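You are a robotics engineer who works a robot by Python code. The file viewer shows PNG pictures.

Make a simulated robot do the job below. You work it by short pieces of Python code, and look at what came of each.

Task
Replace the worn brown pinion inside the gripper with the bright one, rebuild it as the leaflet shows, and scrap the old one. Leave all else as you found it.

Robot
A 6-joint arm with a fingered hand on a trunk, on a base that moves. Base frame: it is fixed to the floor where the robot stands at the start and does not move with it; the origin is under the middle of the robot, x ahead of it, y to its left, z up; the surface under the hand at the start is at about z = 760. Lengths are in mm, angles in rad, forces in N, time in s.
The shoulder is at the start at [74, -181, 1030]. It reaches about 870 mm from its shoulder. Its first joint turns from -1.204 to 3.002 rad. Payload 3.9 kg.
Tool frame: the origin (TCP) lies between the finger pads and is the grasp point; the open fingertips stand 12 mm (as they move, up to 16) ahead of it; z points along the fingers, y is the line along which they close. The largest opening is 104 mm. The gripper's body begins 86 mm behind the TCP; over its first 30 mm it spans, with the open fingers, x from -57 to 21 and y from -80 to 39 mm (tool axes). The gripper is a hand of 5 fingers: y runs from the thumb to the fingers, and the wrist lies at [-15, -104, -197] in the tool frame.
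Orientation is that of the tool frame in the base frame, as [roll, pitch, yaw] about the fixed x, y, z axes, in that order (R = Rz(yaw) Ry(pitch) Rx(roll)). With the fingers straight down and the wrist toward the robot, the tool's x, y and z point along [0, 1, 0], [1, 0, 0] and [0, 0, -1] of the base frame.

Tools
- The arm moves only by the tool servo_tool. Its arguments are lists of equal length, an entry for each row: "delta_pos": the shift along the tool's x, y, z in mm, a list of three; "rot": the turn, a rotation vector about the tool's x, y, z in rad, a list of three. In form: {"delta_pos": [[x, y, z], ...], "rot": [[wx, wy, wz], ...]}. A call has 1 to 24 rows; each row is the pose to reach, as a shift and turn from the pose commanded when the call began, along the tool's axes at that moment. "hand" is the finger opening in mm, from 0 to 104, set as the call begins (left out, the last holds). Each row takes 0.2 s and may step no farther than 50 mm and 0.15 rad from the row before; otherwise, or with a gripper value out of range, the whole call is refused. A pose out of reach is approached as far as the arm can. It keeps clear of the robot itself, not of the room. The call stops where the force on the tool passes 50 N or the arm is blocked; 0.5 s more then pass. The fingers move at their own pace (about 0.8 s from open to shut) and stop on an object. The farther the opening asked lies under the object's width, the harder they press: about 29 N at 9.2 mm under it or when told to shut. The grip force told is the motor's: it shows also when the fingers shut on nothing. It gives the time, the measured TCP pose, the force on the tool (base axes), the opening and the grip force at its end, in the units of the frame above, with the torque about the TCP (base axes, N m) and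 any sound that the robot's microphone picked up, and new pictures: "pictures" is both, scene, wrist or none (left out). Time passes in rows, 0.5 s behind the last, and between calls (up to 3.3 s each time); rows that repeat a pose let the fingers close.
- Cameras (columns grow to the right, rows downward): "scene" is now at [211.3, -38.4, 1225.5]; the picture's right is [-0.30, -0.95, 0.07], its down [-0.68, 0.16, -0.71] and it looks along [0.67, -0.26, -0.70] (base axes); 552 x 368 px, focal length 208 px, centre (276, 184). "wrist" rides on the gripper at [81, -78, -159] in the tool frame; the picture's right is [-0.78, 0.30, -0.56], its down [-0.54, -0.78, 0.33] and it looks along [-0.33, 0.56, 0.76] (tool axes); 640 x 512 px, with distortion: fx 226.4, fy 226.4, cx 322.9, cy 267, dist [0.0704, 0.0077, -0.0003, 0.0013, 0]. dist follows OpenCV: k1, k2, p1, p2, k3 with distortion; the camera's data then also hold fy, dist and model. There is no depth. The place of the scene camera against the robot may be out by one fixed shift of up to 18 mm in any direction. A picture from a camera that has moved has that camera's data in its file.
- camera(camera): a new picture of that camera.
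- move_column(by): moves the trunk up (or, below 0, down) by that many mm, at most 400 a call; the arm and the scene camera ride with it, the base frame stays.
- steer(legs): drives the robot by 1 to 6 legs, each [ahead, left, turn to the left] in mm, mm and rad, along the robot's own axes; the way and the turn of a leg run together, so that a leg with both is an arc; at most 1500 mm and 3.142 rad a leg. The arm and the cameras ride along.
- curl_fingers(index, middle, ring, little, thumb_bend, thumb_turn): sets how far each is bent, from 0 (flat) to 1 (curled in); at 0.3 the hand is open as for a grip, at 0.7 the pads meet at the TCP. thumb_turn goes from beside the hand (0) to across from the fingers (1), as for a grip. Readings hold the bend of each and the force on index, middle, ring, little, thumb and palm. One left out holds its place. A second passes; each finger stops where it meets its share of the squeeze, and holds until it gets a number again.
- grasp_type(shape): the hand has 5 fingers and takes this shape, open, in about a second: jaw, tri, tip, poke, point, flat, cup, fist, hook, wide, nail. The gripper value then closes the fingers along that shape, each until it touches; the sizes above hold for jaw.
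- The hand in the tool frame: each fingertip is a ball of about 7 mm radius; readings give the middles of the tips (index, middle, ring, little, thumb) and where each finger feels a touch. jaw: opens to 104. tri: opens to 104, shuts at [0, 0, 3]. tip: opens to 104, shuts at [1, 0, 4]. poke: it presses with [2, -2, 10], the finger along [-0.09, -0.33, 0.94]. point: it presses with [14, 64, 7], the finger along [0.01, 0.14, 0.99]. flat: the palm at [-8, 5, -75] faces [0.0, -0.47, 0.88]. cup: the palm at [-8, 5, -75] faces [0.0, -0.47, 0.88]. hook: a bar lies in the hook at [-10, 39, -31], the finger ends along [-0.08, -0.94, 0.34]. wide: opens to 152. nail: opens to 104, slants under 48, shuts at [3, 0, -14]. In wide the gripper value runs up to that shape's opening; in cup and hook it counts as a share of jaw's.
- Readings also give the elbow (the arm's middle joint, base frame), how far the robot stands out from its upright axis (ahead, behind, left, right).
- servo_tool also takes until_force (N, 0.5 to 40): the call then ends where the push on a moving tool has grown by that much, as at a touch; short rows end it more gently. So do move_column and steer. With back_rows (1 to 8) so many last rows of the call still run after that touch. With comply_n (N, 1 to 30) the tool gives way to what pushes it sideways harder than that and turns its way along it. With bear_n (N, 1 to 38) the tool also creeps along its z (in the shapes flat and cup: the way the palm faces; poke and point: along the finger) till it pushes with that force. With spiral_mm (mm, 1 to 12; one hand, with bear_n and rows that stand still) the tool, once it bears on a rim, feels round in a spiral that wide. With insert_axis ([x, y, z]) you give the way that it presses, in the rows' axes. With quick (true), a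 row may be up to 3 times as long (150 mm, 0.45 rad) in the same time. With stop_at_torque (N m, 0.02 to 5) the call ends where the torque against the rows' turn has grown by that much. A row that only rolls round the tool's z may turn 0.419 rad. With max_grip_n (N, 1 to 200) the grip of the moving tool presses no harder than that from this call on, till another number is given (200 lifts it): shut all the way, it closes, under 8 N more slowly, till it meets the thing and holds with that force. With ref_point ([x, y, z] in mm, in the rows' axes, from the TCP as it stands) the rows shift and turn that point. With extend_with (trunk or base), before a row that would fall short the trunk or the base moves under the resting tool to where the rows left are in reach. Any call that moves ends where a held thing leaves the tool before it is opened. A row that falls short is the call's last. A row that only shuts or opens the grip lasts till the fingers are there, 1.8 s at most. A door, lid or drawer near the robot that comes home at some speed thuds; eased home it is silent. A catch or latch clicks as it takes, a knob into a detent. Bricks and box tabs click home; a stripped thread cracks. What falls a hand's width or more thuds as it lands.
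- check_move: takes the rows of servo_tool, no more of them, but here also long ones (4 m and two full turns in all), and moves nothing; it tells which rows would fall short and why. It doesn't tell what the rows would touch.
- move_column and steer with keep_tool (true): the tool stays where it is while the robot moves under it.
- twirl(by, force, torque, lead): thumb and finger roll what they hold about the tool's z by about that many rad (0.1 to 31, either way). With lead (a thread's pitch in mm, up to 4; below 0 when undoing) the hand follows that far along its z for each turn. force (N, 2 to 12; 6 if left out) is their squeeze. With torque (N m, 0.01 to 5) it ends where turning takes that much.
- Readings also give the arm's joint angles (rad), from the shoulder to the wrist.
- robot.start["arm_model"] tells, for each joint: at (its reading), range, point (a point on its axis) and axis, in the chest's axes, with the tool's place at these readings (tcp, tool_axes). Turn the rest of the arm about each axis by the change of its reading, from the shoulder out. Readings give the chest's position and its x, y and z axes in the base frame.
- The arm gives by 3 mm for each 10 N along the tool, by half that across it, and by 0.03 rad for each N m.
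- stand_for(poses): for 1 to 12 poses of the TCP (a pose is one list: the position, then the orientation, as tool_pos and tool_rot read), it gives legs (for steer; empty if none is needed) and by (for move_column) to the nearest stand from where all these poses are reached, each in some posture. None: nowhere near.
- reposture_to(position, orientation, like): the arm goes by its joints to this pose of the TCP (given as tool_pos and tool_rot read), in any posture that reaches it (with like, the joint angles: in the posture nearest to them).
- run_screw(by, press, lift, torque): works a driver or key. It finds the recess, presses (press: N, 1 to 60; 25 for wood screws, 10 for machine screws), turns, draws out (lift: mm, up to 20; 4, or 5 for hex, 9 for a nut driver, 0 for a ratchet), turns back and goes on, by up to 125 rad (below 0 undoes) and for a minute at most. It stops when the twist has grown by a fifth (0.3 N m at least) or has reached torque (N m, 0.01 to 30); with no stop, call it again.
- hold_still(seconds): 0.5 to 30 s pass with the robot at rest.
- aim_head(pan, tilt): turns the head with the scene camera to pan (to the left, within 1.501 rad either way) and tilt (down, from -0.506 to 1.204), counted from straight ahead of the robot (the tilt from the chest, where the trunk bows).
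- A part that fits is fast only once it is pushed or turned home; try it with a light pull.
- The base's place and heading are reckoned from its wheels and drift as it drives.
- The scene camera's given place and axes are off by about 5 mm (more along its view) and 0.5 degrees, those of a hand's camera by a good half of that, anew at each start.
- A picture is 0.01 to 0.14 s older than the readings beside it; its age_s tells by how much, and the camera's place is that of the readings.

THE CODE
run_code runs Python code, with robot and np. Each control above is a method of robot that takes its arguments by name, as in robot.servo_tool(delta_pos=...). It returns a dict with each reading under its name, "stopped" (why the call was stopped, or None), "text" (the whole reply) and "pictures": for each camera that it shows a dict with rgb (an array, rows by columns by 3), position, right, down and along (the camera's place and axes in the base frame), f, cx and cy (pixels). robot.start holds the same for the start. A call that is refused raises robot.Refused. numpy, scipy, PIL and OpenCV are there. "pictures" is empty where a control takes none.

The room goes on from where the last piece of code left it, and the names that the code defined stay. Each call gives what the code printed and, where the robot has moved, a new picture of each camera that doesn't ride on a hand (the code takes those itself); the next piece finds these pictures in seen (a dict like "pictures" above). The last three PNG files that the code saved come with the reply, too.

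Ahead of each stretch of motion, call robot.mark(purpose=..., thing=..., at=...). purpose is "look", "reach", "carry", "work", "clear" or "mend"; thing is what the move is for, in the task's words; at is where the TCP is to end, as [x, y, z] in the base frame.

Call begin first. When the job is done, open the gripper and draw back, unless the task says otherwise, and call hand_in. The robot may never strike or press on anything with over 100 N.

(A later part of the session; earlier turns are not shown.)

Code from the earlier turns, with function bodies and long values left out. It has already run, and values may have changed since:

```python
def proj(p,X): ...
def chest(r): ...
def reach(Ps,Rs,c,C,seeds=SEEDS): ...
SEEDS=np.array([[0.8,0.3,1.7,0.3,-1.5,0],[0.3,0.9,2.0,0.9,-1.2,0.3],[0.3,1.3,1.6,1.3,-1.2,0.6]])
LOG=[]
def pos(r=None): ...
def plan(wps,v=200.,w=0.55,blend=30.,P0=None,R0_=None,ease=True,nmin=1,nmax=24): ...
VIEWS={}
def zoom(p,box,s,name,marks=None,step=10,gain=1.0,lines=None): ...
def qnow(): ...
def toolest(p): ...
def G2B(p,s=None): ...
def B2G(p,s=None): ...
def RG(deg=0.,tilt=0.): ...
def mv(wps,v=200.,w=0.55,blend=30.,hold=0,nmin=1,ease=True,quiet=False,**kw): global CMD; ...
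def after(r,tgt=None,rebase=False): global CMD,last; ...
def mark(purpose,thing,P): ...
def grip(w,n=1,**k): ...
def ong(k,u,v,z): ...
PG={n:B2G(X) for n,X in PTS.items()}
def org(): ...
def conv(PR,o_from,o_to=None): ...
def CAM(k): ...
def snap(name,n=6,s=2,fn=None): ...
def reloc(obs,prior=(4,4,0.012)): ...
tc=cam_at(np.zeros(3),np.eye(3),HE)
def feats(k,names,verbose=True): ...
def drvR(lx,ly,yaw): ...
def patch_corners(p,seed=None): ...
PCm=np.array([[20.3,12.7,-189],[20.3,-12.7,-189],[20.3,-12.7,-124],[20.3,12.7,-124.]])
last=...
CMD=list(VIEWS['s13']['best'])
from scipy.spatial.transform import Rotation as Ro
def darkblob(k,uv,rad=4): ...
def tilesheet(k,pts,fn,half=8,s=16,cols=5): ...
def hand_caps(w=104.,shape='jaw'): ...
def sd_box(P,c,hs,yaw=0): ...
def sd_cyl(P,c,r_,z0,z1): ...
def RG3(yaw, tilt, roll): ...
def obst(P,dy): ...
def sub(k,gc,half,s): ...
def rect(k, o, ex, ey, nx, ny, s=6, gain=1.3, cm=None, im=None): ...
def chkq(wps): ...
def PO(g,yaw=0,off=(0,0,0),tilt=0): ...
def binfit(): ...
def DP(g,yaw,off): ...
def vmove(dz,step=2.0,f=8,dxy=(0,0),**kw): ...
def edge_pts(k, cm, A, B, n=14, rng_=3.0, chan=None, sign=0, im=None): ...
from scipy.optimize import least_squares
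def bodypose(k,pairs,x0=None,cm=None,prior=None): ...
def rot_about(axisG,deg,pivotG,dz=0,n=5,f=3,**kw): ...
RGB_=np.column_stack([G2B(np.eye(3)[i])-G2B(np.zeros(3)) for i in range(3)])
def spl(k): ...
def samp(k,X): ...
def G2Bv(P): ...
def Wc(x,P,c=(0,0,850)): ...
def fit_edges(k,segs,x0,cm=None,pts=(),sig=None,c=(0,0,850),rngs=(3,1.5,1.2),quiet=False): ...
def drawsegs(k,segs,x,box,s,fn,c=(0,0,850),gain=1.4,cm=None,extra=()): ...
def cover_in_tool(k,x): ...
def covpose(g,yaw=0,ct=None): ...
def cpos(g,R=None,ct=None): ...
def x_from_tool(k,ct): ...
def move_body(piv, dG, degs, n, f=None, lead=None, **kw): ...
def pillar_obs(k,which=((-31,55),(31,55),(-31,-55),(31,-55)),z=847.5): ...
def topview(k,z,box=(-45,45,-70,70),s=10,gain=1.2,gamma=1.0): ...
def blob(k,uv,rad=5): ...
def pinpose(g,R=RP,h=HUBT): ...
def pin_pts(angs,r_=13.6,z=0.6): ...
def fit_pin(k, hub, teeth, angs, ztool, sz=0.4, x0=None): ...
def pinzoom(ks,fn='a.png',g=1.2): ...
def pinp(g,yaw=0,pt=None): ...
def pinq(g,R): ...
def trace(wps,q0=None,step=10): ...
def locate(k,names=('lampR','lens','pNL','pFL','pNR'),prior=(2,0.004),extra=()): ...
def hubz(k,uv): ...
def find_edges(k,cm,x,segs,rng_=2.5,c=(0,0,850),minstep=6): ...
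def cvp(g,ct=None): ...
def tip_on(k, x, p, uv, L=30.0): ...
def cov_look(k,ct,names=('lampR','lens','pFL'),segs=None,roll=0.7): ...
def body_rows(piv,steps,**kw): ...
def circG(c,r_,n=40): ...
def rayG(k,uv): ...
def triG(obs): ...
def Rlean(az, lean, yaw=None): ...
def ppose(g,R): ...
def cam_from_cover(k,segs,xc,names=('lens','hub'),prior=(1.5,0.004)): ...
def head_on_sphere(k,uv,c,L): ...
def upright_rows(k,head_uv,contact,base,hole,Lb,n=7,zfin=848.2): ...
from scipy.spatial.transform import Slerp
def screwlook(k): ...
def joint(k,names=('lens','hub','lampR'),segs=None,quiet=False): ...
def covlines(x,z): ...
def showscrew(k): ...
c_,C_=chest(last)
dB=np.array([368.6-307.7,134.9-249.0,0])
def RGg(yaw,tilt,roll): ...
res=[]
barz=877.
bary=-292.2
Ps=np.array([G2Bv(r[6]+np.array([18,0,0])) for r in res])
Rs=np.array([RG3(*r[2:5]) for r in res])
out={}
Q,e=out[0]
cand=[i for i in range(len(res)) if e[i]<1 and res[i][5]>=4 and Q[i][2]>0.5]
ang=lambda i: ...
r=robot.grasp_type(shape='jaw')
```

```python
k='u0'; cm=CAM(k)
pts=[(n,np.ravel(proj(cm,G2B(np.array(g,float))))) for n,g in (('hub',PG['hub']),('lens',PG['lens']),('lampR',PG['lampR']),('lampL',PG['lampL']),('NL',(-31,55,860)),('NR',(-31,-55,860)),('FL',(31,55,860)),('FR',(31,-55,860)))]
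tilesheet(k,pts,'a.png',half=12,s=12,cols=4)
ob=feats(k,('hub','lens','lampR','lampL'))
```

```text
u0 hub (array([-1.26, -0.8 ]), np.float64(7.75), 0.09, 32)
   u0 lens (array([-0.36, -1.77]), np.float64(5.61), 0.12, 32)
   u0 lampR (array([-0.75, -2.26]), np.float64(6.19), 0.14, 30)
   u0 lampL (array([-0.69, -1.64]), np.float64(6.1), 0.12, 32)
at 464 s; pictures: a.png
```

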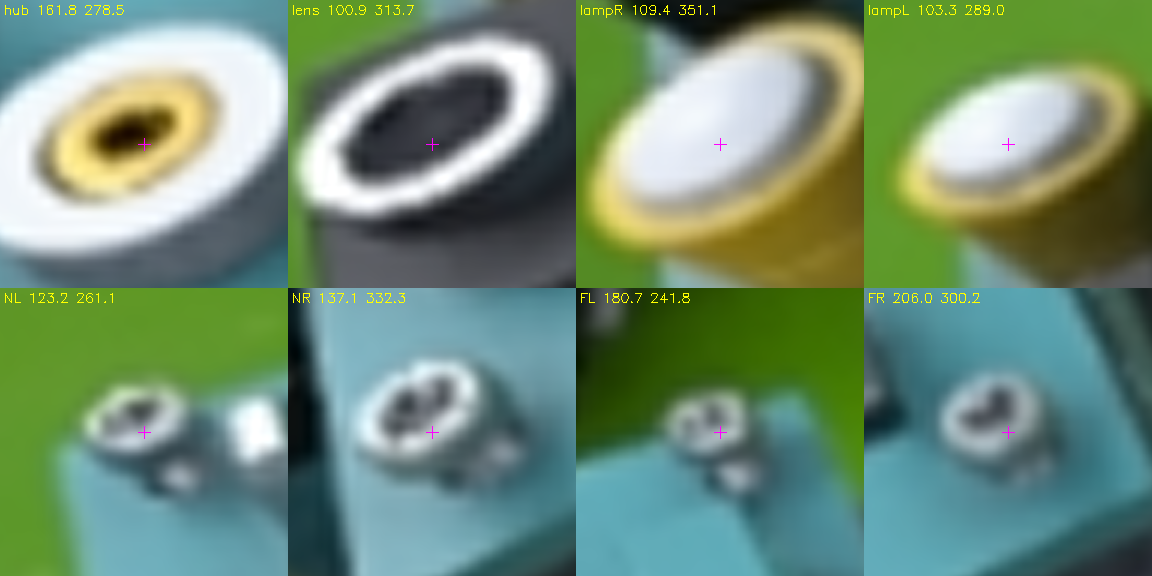

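```python
ob2=[(np.array(g)+ (np.array([-0.7,-0.2,0]) if i==0 else 0),uv) for i,(g,uv) in enumerate(ob)]
reloc({'u0':ob2},prior=(3,3,0.003))
Rb_=RG3(5,30,52); IT2=np.array([6,59,3.3])
def barpose(g): return (G2Bv(np.array(g,float))-Rb_@IT2,Rb_)
Ppre=barpose((283,-243,888))
print(B2G(Ppre[0]))
sl=Slerp([0,1],Ro.from_matrix([CMD[1],Rb_]))
wps=[(G2Bv(np.array([130,-150,910.])),sl(0.6).as_matrix()),(G2Bv(np.array([190,-205,885.])),Rb_),Ppre]
full=wps+[barpose((281,-292,876)),barpose((260,-292,876))]
print(chkq(wps), chkq(full))
# clearance along the way
tips,pts,rad,nm=hand_caps(104)
dp,dr,ab=plan(full,P0=CMD[0],R0_=CMD[1],v=120)
for P,R in ab:
    X=np.array([B2G(x) for x in P+pts@R.T]); D=obst(X,0); D['grp']=sd_box(X,(0,0,820),(45,70,48))
    kk=min(D,key=lambda k:(D[k]-rad).min()); print(B2G(P).round(0),kk,(D[kk]-rad).min().round(1),nm[(D[kk]-rad).argmin()])
```

```text
origin change [ 0.2687  2.5389 -0.0006]
  u0 d [-0.01 -0.07 -0.04] [-0.2 -0.2  0.1] res [[-0.2, -0.3], [-0.2, -0.0], [0.1, 0.2], [0.2, 0.1]]
[ 235.7159917  -248.06773889  923.35411296]
(True, '') (True, '')
[ 116. -159.  901.] drv 49.5 palm
[ 117. -158.  902.] drv 53.1 palm
[ 119. -157.  903.] drv 57.9 palm
[ 121. -156.  904.] drv 63.6 palm
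[ 123. -155.  905.] drv 70.7 palm
[ 124. -154.  906.] drv 79.3 palm
[ 126. -153.  907.] drv 88.7 palm
[ 128. -151.  909.] drv 98.4 palm
[ 131. -152.  909.] tab 102.0 index
[ 138. -157.  907.] tab 97.6 index
[ 147. -165.  903.] blk 87.2 ring
[ 157. -175.  899.] blk 75.7 ring
[ 167. -184.  895.] blk 64.7 ring
[ 177. -193.  890.] blk 54.1 ring
[ 188. -203.  890.] blk 43.4 middle
[ 201. -215.  895.] blk 37.0 middle
[ 215. -229.  906.] drv 31.5 ring
[ 227. -244.  915.] drv 26.3 middle
[ 233. -263.  918.] drv 20.5 index
[ 231. -281.  915.] drv 14.8 index
[ 223. -297.  911.] drv 8.9 index
[ 213. -297.  911.] drv 1.3 index
at 464 s; pictures: scene
```

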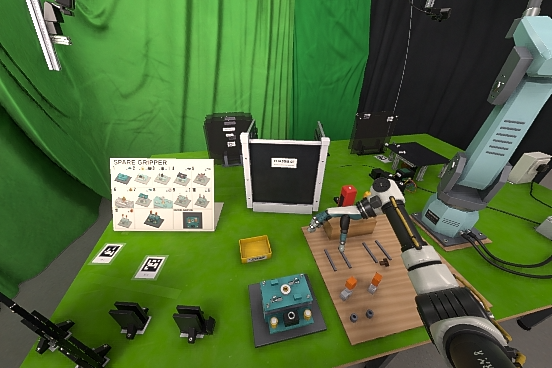

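```python
wps=[(G2Bv(np.array([140,-160,915.])),sl(0.6).as_matrix()),(G2Bv(np.array([200,-205,925.])),Rb_),Ppre]
mark('reach','electric driver (direction bar)',Ppre[0])
mv(wps,v=160,w=0.6,hand=104)
snap('u1',6); cm=CAM('u1')
mk=proj(cm,[G2B(np.array(g,float)) for g in ((265.6,-292.2,877),(237,-292.2,837.8),(257,-272.2,885),(217,-272.2,885),(218,-292.2,877),(257,-272.2,994),(217,-272.2,994))]); print(mk)
zoom(VIEWS['u1'],(0,0,640,512),2,'b.png',step=50,marks=mk)
zoom(VIEWS['u1'],(mk[0][0]-60,mk[0][1]-30,mk[0][0]+40,mk[0][1]+70),10,'a.png',marks=mk,gain=1.3)
```

```text
t468.2 G[ 235.9 -247.5  923.4] err [0.2 0.5 0. ] [-3.  3.  2.] F[ 0.4 -0.6 -0.3] M[ 0.    0.03 -0.02] w97.8 gf0.0 ff[0.0, 0.0, 0.0, 0.0, 0.0, 0.0]
[[313.57732072 289.03419681]
 [273.73306215 281.71804845]
 [312.4854845  287.52834795]
 [281.79600624 309.74317503]
 [280.04928818 313.52086603]
 [398.42693894 369.36420671]
 [367.56362234 407.77094774]]
at 469 s; pictures: scene, b.png, a.png
```

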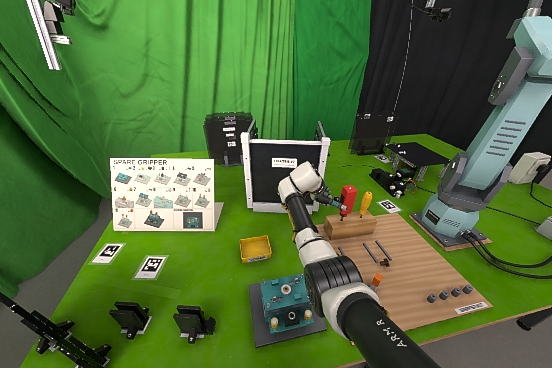

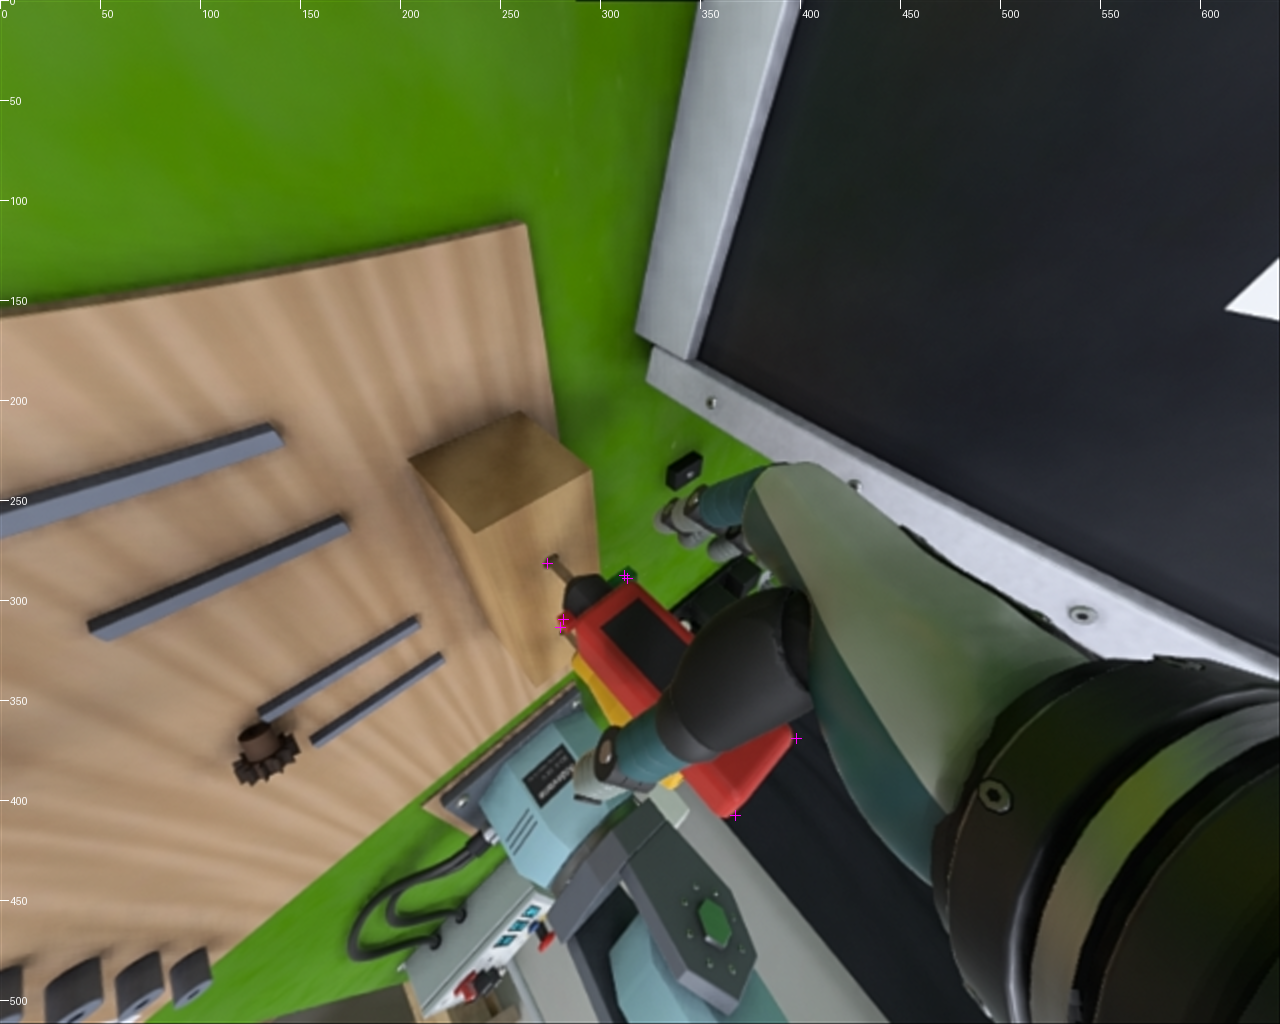

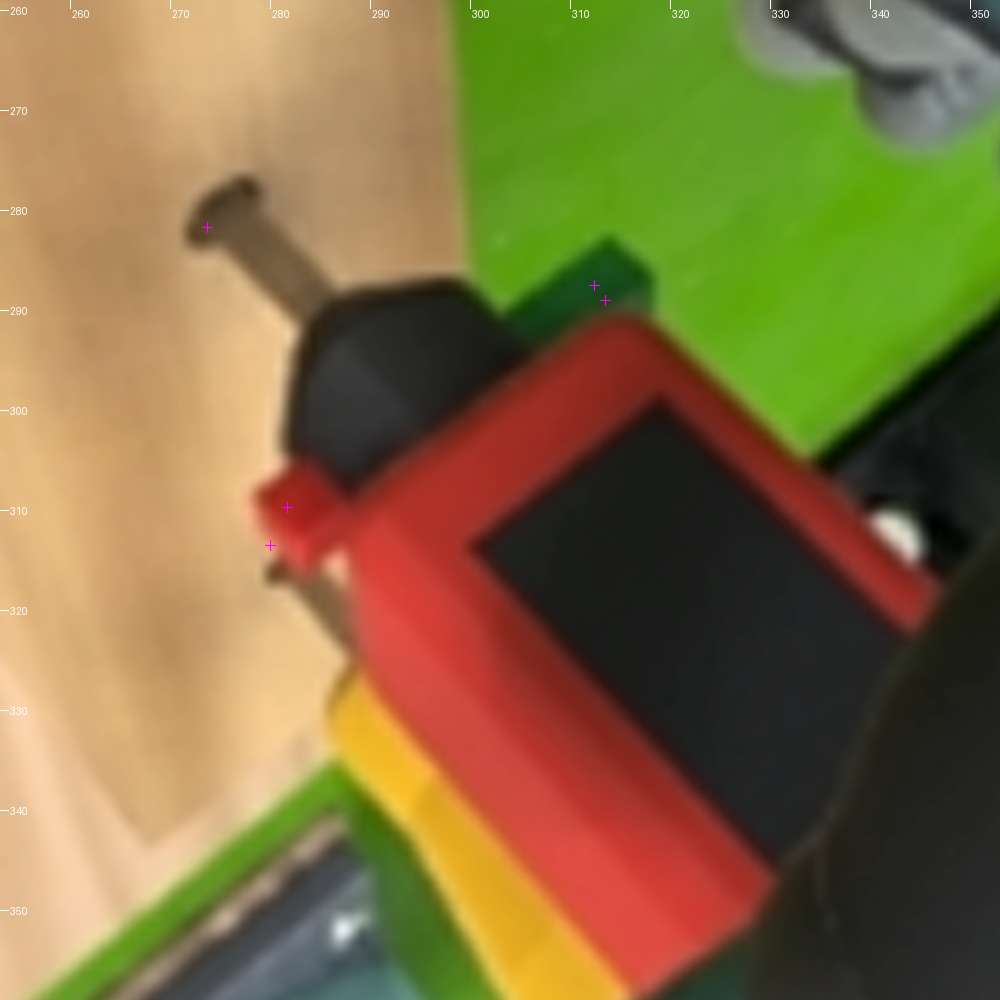

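```python
cm=CAM('u1')
# block corners from earlier views
for k in ('r3','r4','b2'):
    zoom(VIEWS[k],(180,220,360,420),5,'t_%s.png'%k,step=20)
L=[proj(cm,[G2B(np.array([gx,gy,774.5])) for gx in np.linspace(75,164,5)]) for gy in (-200.5,-257,-360,-417)]
zoom(VIEWS['u1'],(30,190,320,400),4,'a.png',step=20,lines=L)
```

```text
at 469 s; pictures: t_r4.png, t_b2.png, a.png
```

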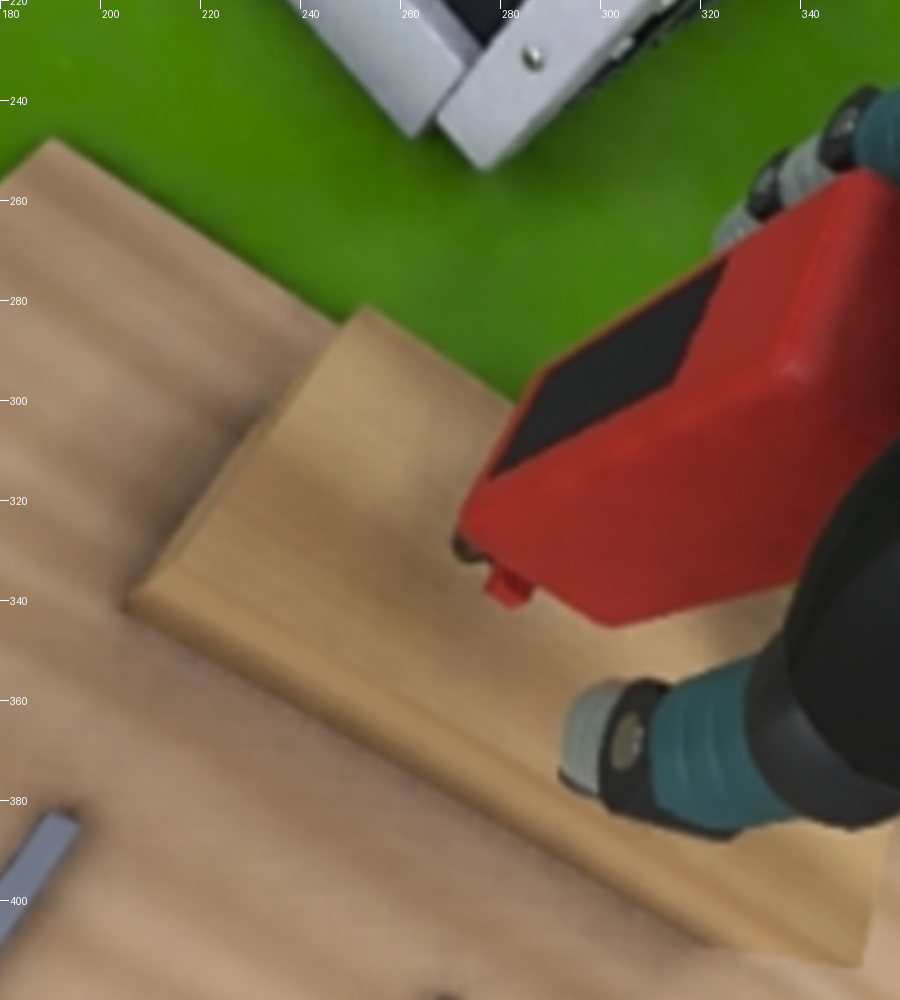

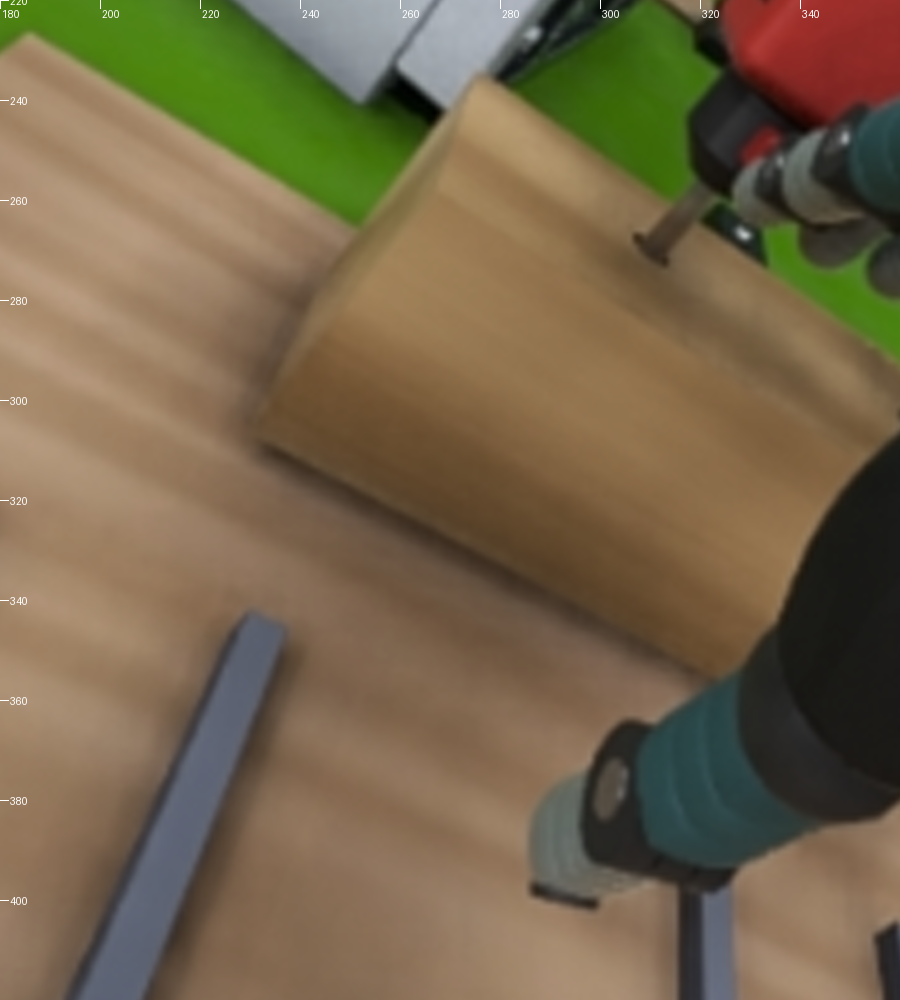

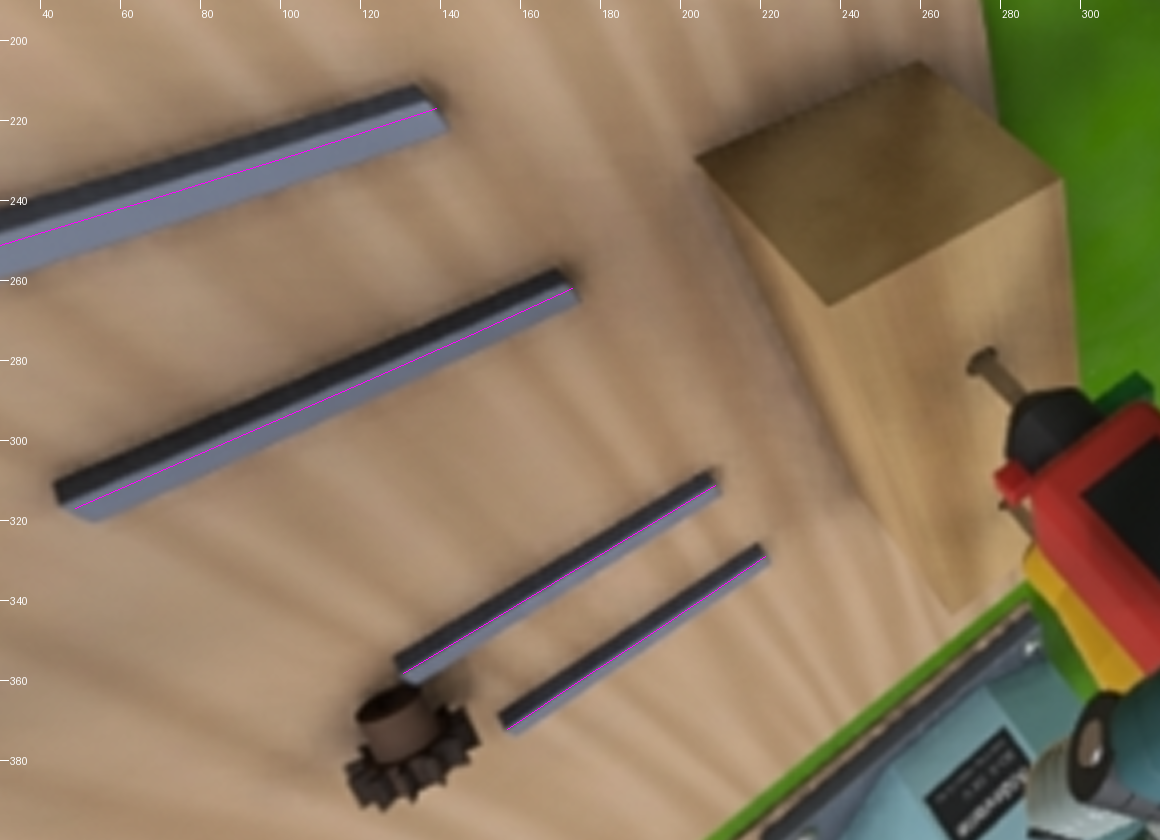

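```python
print(last['fingertips'])
IT2=np.array(last['fingertips'][0])+np.array([0,0,1.5])
A=barpose((284,-272,879)); B=barpose((281,-292.5,876.5)); Cc=barpose((262.5,-292.5,876.5))
mark('reach','electric driver (direction bar)',B[0])
mv([A,B],v=70,blend=10)
if not last['stopped']:
    mark('work','electric driver (direction bar)',Cc[0])
    mv([Cc],v=15,until_force=6.5)
    print([l for l in last['text'].split('\n') if 'sound' in l or 'heard' in l or 'click' in l])
snap('u2',6); cm=CAM('u2')
mk=proj(cm,[G2B(np.array(g,float)) for g in ((268.6,-292.2,877),(239.5,-292.2,837.8),(220.4,-292.2,877),(210.4,-292.2,877))]); print(mk)
zoom(VIEWS['u2'],(mk[0][0]-80,mk[0][1]-40,mk[0][0]+30,mk[0][1]+70),9,'a.png',marks=mk,gain=1.3)
```

```text
[[5.8, 57.2, 3.0], [-10.0, 58.9, 4.7], [-28.4, 58.9, -0.4], [-43.8, 57.5, -18.3], [0.4, -60.3, 0.9]]
t470.2 G[ 235.1 -295.8  910.7] err [-0.4  0.6 -0.8] [-3.  2.  4.] F[-0.3 -0.3  0.8] M[0.01 0.01 0.02] w97.8 gf0.0 ff[0.0, 0.1, 0.0, 0.0, 0.0, 0.0]
t472.2 G[ 218.7 -295.7  913.1] err [1.7 0.6 1.6] [-1. -0.  2.] F[1.6 0.4 0.1] M[ 0.02 -0.12  0.02] w98.8 gf0.1 ff[2.5, 0.0, 0.0, 0.1, 0.0, 0.0]
   extra: {'touch': [[11.0, 45.4, -15.2], None, None, None, None], 'heard': 'click'}
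['heard: click']
[[335.56660465 258.5267172 ]
 [289.51609861 251.18263713]
 [298.91977891 283.87167094]
 [290.3159914  289.82446119]]
at 472 s; pictures: scene, a.png
```

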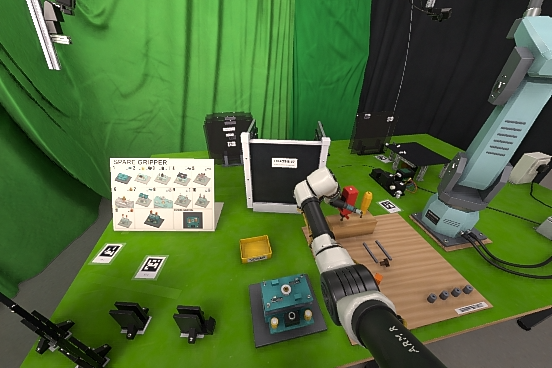

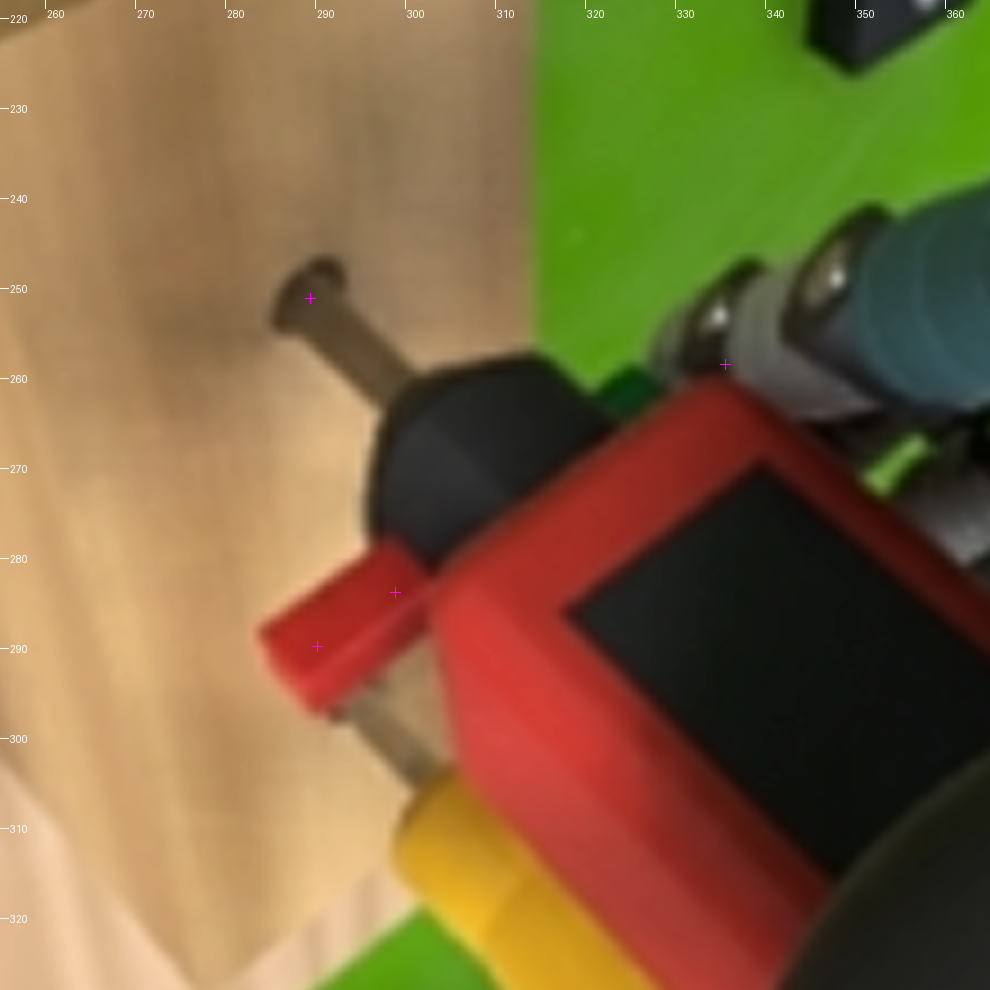

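```python
c_,C_=chest(last); print(B2G(c_))
def test(PR,dz=0,dxy=(0,0)):
    cc=c_+np.array([0,0,dz])+C_@np.array([dxy[0],dxy[1],0])*np.array([1,1,0])
    Q,e=reach([p for p,_ in PR],[R for _,R in PR],cc,C_,seeds=np.vstack([qnow(),SEEDS]))
    lo=np.array([-1.15,-0.40,0.035,-2.86,-2.0,-3.0]); hi=np.array([2.97,2.57,2.51,2.86,2.0,3.0])
    m=np.minimum(Q-lo,hi-Q).min(1); return [('%.2f'%mm if ee<1 else 'X%d'%ee) for mm,ee in zip(m,e)],Q
for dz in (0,80,130):
    print('dz',dz,'driver',test([(G2Bv(np.array([239,-293,z])),RG(0)) for z in (936.,1025.)],dz)[0])
    for yaw in (20,35,50,65,80):
        print('   screws yaw',yaw,test([(G2Bv(np.array([a,b,z])),RG(yaw)) for a in (31,-31) for b in (55,-55) for z in (1016.,1045.)],dz)[0])
    print('   fingers',test([(G2Bv(np.array(g,float)),RG(y)) for g,y in (((6,-33,876),90),((-6,36,877),90),((-6,36,910),90),((-10,-288,788),25),((-10,-195,789),25),((-10,-288,900),25))],dz)[0])
    print('   pinion/bin',test([(G2Bv(np.array(g,float)),RG(y)) for g,y in (((60,-378,780),0),((60,-378,780),45),((213,58,810),0),((213,58,810),45),((213,58,810),70))],dz)[0])
```

```text
[-429.76072504  122.01824404 1217.5       ]
dz 0 driver ['0.63', '0.45']
   screws yaw 20 ['X73', 'X72', '0.08', '0.06', 'X68', 'X73', 'X53', 'X65']
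   screws yaw 35 ['X68', 'X44', '0.02', '0.10', 'X30', 'X29', 'X54', 'X54']
   screws yaw 50 ['X103', 'X54', '0.14', '0.09', 'X22', 'X14', 'X26', 'X25']
   screws yaw 65 ['X100', 'X114', '0.14', '0.10', 'X36', 'X86', '0.05', '0.06']
   screws yaw 80 ['X98', 'X106', '0.05', 'X3', 'X105', 'X106', '0.15', '0.16']
   fingers ['0.07', 'X39', 'X57', 'X6', '0.42', 'X116']
   pinion/bin ['0.95', '0.76', '0.16', '0.34', '0.40']
dz 80 driver ['0.83', '0.61']
   screws yaw 20 ['X53', 'X58', '0.12', '0.03', 'X68', 'X64', 'X26', 'X33']
   screws yaw 35 ['0.04', 'X23', '0.19', '0.14', 'X43', 'X37', 'X9', 'X38']
   screws yaw 50 ['X22', 'X51', '0.24', '0.21', 'X40', 'X40', '0.05', 'X15']
   screws yaw 65 ['X40', 'X64', '0.24', '0.21', 'X76', 'X61', '0.10', '0.07']
   screws yaw 80 ['X58', 'X75', '0.13', '0.10', 'X83', 'X96', '0.19', '0.17']
   fingers ['0.17', '0.06', 'X10', '0.82', '0.63', 'X81']
   pinion/bin ['1.17', '0.67', '0.19', '0.35', '0.40']
dz 130 driver ['0.88', '0.73']
   screws yaw 20 ['X39', 'X48', '0.24', '0.19', 'X83', 'X74', '0.04', '0.03']
   screws yaw 35 ['0.08', '0.06', '0.26', '0.21', 'X41', 'X49', '0.05', '0.07']
   screws yaw 50 ['0.10', 'X2', '0.31', '0.27', '0.03', 'X30', '0.09', '0.05']
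   screws yaw 65 ['0.03', 'X23', '0.30', '0.27', 'X24', 'X54', '0.16', '0.12']
   screws yaw 80 ['X23', 'X44', '0.18', '0.15', 'X47', 'X69', '0.25', '0.21']
   fingers ['0.25', '0.19', '0.11', '0.94', '0.80', '0.58']
   pinion/bin ['1.06', 'X34', '0.21', '0.35', 'X14']
at 472 s; pictures: none, as the robot has not moved
```

```python
for dz in (0,80,120):
  for dxy in ((-150,0),(-100,0)):
    print('dz',dz,dxy)
    for yaw in (20,35,50):
        print('   screws yaw',yaw,test([(G2Bv(np.array([a,b,z])),RG(yaw)) for a in (31,-31) for b in (55,-55) for z in (1016.,1045.)],dz,dxy)[0])
print(PCm)
for l in LOG[-400:]:
    if 'run_screw' in l or 'clutch' in l or 'driver' in l: print('----',[x for x in l.split('\n') if 'driver' in x or 'clutch' in x or 'turned' in x])
```

```text
dz 0 (-150, 0)
   screws yaw 20 ['0.14', '0.13', '0.13', '0.07', '0.04', 'X6', 'X9', 'X31']
   screws yaw 35 ['0.13', '0.07', '0.11', '0.05', 'X10', 'X31', 'X6', 'X26']
   screws yaw 50 ['0.08', '0.03', '0.08', '0.03', 'X29', 'X49', 'X4', 'X21']
dz 0 (-100, 0)
   screws yaw 20 ['0.08', 'X2', '0.02', 'X21', 'X42', 'X56', 'X39', 'X67']
   screws yaw 35 ['X4', 'X23', '0.03', 'X17', 'X45', 'X71', 'X19', 'X40']
   screws yaw 50 ['X21', 'X39', '0.03', 'X16', 'X69', 'X93', '0.02', 'X17']
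dz 80 (-150, 0)
   screws yaw 20 ['0.14', '0.14', '0.32', '0.25', '0.05', '0.04', '0.21', '0.13']
   screws yaw 35 ['0.23', '0.22', '0.29', '0.22', '0.15', '0.11', '0.20', '0.13']
   screws yaw 50 ['0.24', '0.18', '0.24', '0.18', '0.11', '0.04', '0.18', '0.12']
dz 80 (-100, 0)
   screws yaw 20 ['0.09', '0.08', '0.23', '0.15', 'X32', 'X37', '0.14', '0.05']
   screws yaw 35 ['0.18', '0.13', '0.22', '0.15', '0.08', 'X1', '0.17', '0.09']
   screws yaw 50 ['0.13', '0.07', '0.19', '0.13', 'X1', 'X26', '0.18', '0.12']
dz 120 (-150, 0)
   screws yaw 20 ['0.15', '0.15', '0.42', '0.35', '0.06', '0.05', '0.33', '0.24']
   screws yaw 35 ['0.23', '0.23', '0.39', '0.32', '0.16', '0.15', '0.30', '0.23']
   screws yaw 50 ['0.30', '0.27', '0.33', '0.27', '0.21', '0.14', '0.27', '0.20']
dz 120 (-100, 0)
   screws yaw 20 ['0.10', '0.09', '0.35', '0.26', 'X23', 'X30', '0.27', '0.18']
   screws yaw 35 ['0.19', '0.19', '0.32', '0.25', '0.10', '0.09', '0.28', '0.20']
   screws yaw 50 ['0.23', '0.16', '0.28', '0.22', '0.13', '0.05', '0.27', '0.20']
[[  20.3   12.7 -189. ]
 [  20.3  -12.7 -189. ]
 [  20.3  -12.7 -124. ]
 [  20.3   12.7 -124. ]]
at 472 s; pictures: none, as the robot has not moved
```

```python
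A=barpose((278,-290,877)); B=barpose((282,-246,888))
mark('clear','electric driver (direction bar)',B[0])
mv([A,B],v=110,blend=8)
mark('reach','electric driver',B[0]+np.array([0,0,120]))
r=robot.move_column(by=120); after(r,None,rebase=True); print(r['chest position'],r['trunk travel left (down, up)'])
wps=[(G2Bv(np.array([238,-292,1025.])),RG(0)),(G2Bv(np.array([238.5,-293,990.])),RG(0))]
ok=chkq(wps); print(ok)
tips,pts,rad,nm=hand_caps(64)
dp,dr,ab=plan(wps,P0=CMD[0],R0_=CMD[1],v=120,blend=10)
for P,R in ab:
    X=np.array([B2G(x) for x in P+pts@R.T]); D=obst(X,0)
    kk=min(D,key=lambda k:(D[k]-rad).min()); print(B2G(P).round(0),kk,(D[kk]-rad).min().round(1),nm[(D[kk]-rad).argmin()])
```

```text
t473.5 G[ 237.2 -248.2  923.1] err [0.7 1.6 0.1] [-2.  1.  2.] F[-0.6  0.4  0. ] M[-0.03 -0.04 -0.02] w98.5 gf0.1 ff[0.1, 0.0, 0.0, 0.0, 0.1, 0.1]
t475.6 G[ 237.4 -250.8 1042.2] F[-0.1  0.4  0. ] M[ 0.02  0.   -0.01] w98.2 gf0.1 ff[0.0, 0.0, 0.0, 0.1, 0.1, 0.0]
[340.0, 139.1, 1340.3] [-443.0, 15.0]
(True, '')
[ 237. -253. 1041.] drv 27.3 index
[ 238. -257. 1040.] drv 26.0 index
[ 238. -261. 1038.] drv 24.8 index
[ 238. -265. 1036.] drv 24.0 index
[ 238. -269. 1035.] drv 23.5 index
[ 238. -273. 1033.] drv 23.3 index
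[ 238. -277. 1031.] drv 23.6 index
[ 238. -281. 1030.] drv 24.4 index
[ 238. -284. 1028.] drv 25.3 index
[ 238. -288. 1026.] drv 26.1 index
[ 238. -292. 1021.] drv 23.0 middle
[ 239. -293. 1000.] drv 10.9 thumb
[ 239. -293.  990.] drv 10.3 thumb
at 476 s; pictures: scene
```

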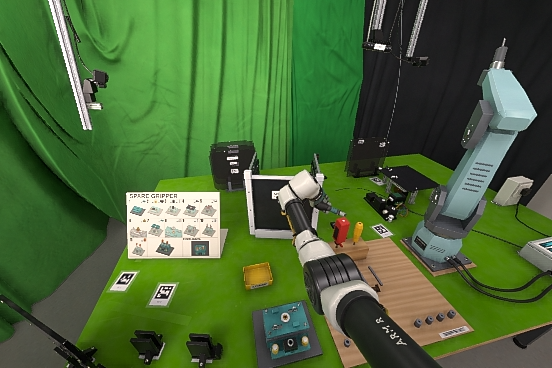

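```python
wps=[(G2Bv(np.array([238,-292,1022.])),RG(0)),(G2Bv(np.array([238.5,-293,975.])),RG(0))]
mark('reach','electric driver',G2Bv(np.array([238.5,-293,936.5])))
mv(wps,v=130,w=0.6,blend=12,hand=72)
snap('u3',6); cm=CAM('u3')
def drvlines(c,yaw=0):
    L=[]
    for z in (885,994):
        L.append([G2B(np.array([c[0]+a,c[1]+b,z])) for a,b in ((20,20),(-20,20),(-20,-20),(20,-20),(20,20))])
    L.append([G2B(np.array([c[0]+a,c[1]+20.3,z])) for a,z in ((12.7,899),(-12.7,899),(-12.7,964),(12.7,964),(12.7,899))])
    return L
mk=proj(cm,[G2B(np.array(g,float)) for g in ((237,-292.2,837.8),)]); print(mk)
zoom(VIEWS['u3'],(230,230,410,400),6,'a.png',marks=mk,lines=[proj(cm,l) for l in drvlines((237,-292.2))],gain=1.3)
for k in ('d2','d3','d6','d7','r4'): print(k,B2G(conv(toolest(VIEWS[k]),VIEWS[k].get('org') or org())[0]).round(1))
```

```text
t478.3 G[ 238.2 -290.8  975.7] err [-0.5  2.   0.7] [ 2. -2. -1.] F[ 0.8 -0.  -0.6] M[-0.02  0.01 -0.02] w72.5 gf0.0 ff[0.0, 0.0, 0.1, 0.0, 0.0, 0.1]
[[265.5080393  333.29255128]]
d2 [ 238.9 -296.2  936.7]
d3 [ 238.5 -295.9  936.7]
d6 [ 238.3 -291.7  935.8]
d7 [ 237.8 -290.5  935.4]
r4 [ 235.5 -294.9  936. ]
at 478 s; pictures: scene, a.png
```

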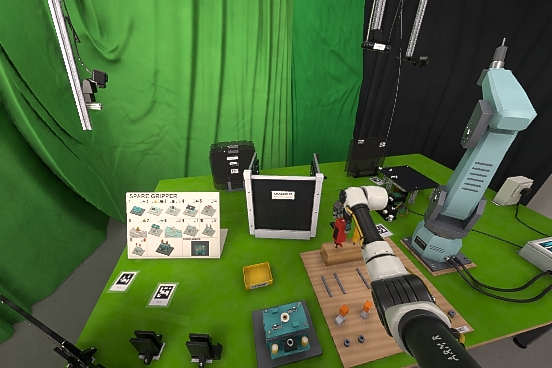

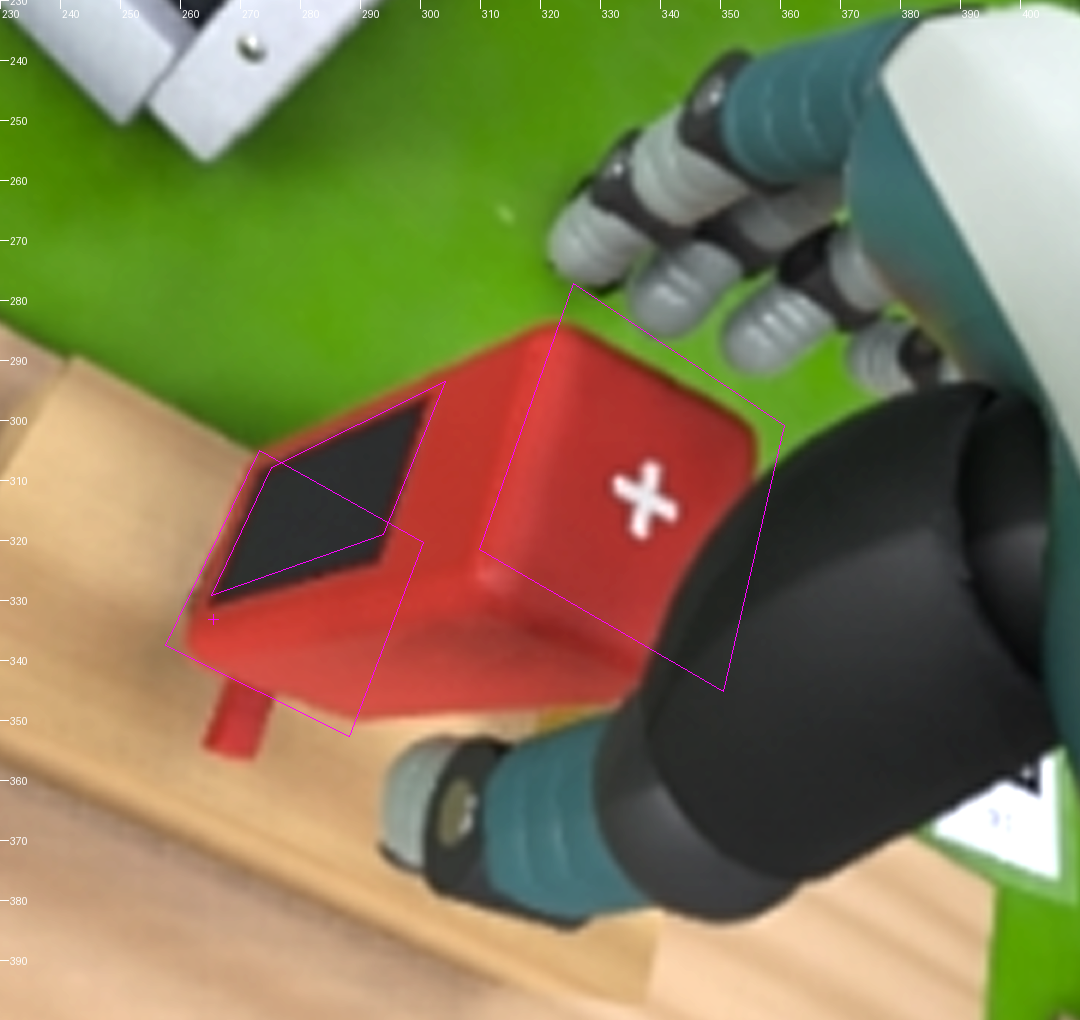

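```python
print(last['time_s'],B2G(pos(last)).round(1),B2G(CMD[0]).round(1),last['grip_width'])
print('top cross',ong('u3',337.3,313.2,994).round(1))
cs=patch_corners(VIEWS['u3'],seed=(283,312)); print(cs.round(1))
Pt,Rt=toolest(VIEWS['u3'])
def f(x):
    Rd=drvR(*x[3:6]); return np.r_[(proj(tc,PCm@Rd.T+x[:3])-cs).ravel()/0.45,(x[2]-(162.5+39))/1.0,(proj(tc,np.array([0,0,-219.])@Rd.T+x[:3])[0]-(337.3,313.2))/1.0]
s=least_squares(f,[0,0,200,0,0,0],x_scale=[1,1,1,.01,.01,.01]); x=s.x; print(x.round(3),np.abs(s.fun).max())
Rd=drvR(*x[3:6])
for zz in (0,-63,-161.5,-219): print(zz,B2G(Pt+Rt@(x[:3]+Rd@np.array([0,0,zz]))).round(1))
```

```text
478.3 [ 238.2 -290.8  975.7] [ 238.7 -292.8  975. ] 72.5
top cross [ 234.5 -292.6  994. ]
[[301.5 295.8]
 [293.2 323.6]
 [264.7 331.2]
 [273.4 308.1]]
[ -0.836   3.116 201.071   0.008   0.028  -0.108] 0.6857730381395615
0 [ 241.5 -290.   774.3]
-63 [ 239.6 -290.7  837.3]
-161.5 [ 236.6 -291.8  935.7]
-219 [ 234.9 -292.4  993.2]
at 478 s; pictures: none, as the robot has not moved
```

```python
Pgd=G2Bv(np.array([238.0,-293.3,936.5]))
mark('reach','electric driver',Pgd)
mv([(Pgd,RG(0))],v=70,hand=66)
if not last['stopped']:
    grip(0,max_grip_n=200)
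    print(last.get('touch'))
    snap('u4',6)
    zoom(VIEWS['u4'],(230,230,410,400),6,'a.png',gain=1.3)
```

```text
t479.5 G[ 238.5 -291.6  937.5] err [0.3 1.5 1. ] [ 2. -2. -1.] F[1.1 0.4 0.4] M[ 0.03  0.02 -0.02] w66.9 gf0.0 ff[0.0, 0.0, 0.0, 0.0, 0.0, 0.1]
t481.3 G[ 238.6 -291.5  937.4] err [0.4 1.7 0.9] [ 2. -2. -1.] F[0.5 0.1 1.3] M[-0.03 -0.06 -0.01] w36.2 gf28.8 ff[12.9, 7.8, 0.3, 0.0, 20.8, 0.0]
   extra: {'mean force': [0.21, -0.13, 0.16], 'touch': [[5.3, 19.1, 3.9], [-11.0, 20.6, 4.6], [-21.0, 17.6, 0.0], None, [0.8, -22.5, 2.7]]}
   tips [6.3, 22.5, 4.1] [-11.7, 25.2, 4.5] [0.5, -26.5, 3.2]
[[5.3, 19.1, 3.9], [-11.0, 20.6, 4.6], [-21.0, 17.6, 0.0], None, [0.8, -22.5, 2.7]]
at 481 s; pictures: scene, a.png
```

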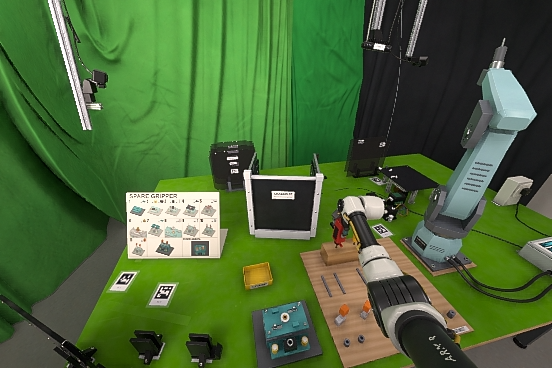

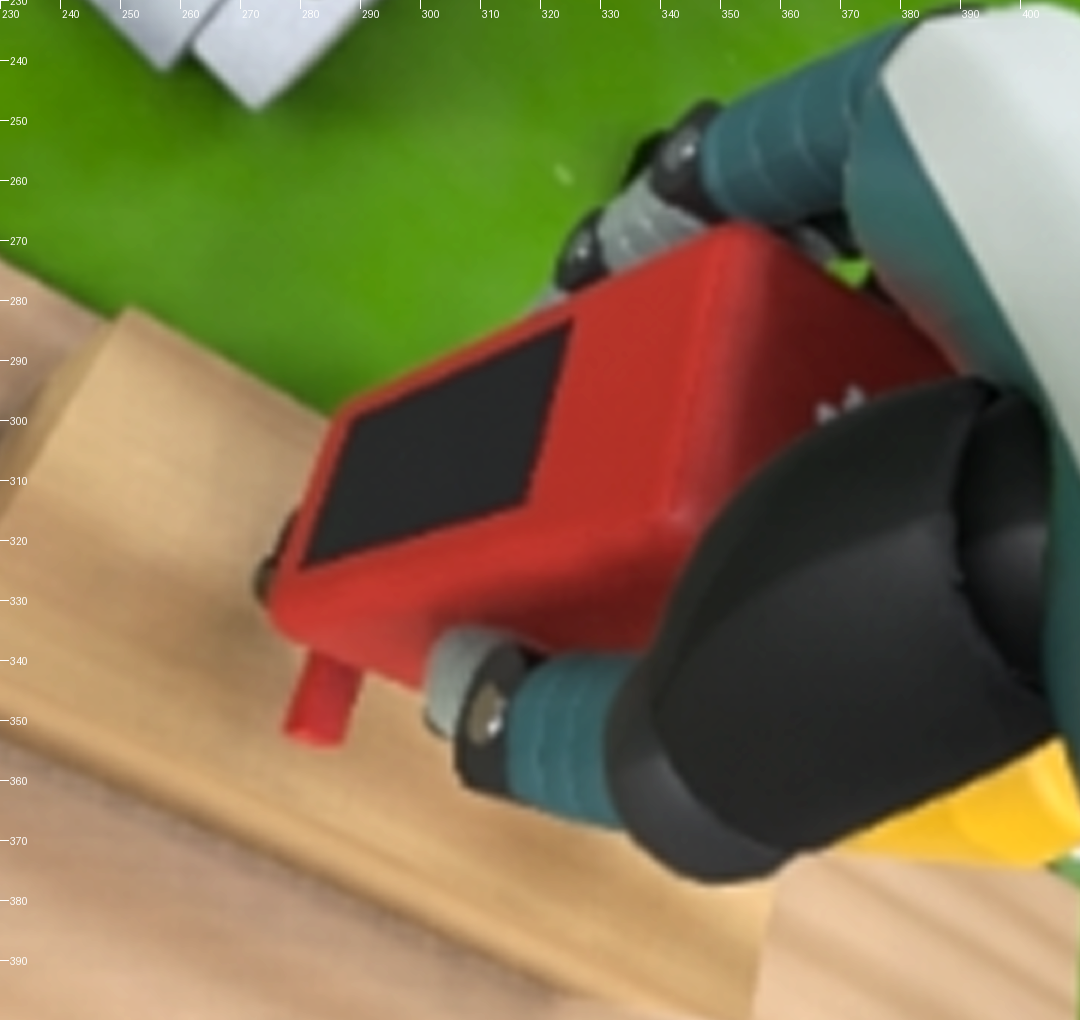

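```python
P1=Pgd+np.array([0,0,108.])
mark('carry','electric driver',P1)
mv([(Pgd+np.array([0,0,10.]),RG(0)),(P1,RG(0))],v=90,blend=5)
print(last.get('touch'))
if not last['stopped'] and last['grip_width']>30:
    hd=last['robot x, y, heading'][2]
    mark('carry','electric driver',pos(last)-150*np.array([np.cos(hd),np.sin(hd),0]))
    r=robot.steer(legs=[[-150,0,0]]); after(r,None,rebase=True); print(r['robot x, y, heading'],r['chest position'])
    snap('u5',10)
    zoom(VIEWS['u5'],(0,0,640,512),2,'b.png',step=50)
    zoom(VIEWS['u5'],(235,305,295,355),18,'a.png',gain=1.1,step=5)
```

```text
t483.1 G[ 237.7 -293.  1046.1] err [-0.5  0.2  1.6] [ 1. -2. -1.] F[-1.4  0.6 -2.8] M[0.03 0.04 0.02] w31.1 gf29.2 ff[16.4, 9.5, 1.5, 0.0, 26.1, 0.0]
   extra: {'touch': [[4.1, 19.4, 3.8], [-12.1, 20.5, 4.1], [-21.8, 18.7, 0.2], None, [0.7, -23.0, 3.4]]}
[[4.1, 19.4, 3.8], [-12.1, 20.5, 4.1], [-21.8, 18.7, 0.2], None, [0.7, -23.0, 3.4]]
t485.0 G[  87.3 -306.5 1045.7] F[ 0.8 -0.3 -1.8] M[ 0.03 -0.01  0.  ] w31.1 gf29.0 ff[15.8, 10.4, 1.7, 0.1, 26.9, 0.0]
   extra: {'touch': [[3.1, 20.3, 3.7], [-11.9, 20.6, 3.5], [-21.6, 18.1, 0.1], None, [0.1, -21.8, 2.6]]}
[217.8, 155.0, -0.104] [188.7, 153.8, 1338.5]
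at 485 s; pictures: scene, b.png, a.png
```

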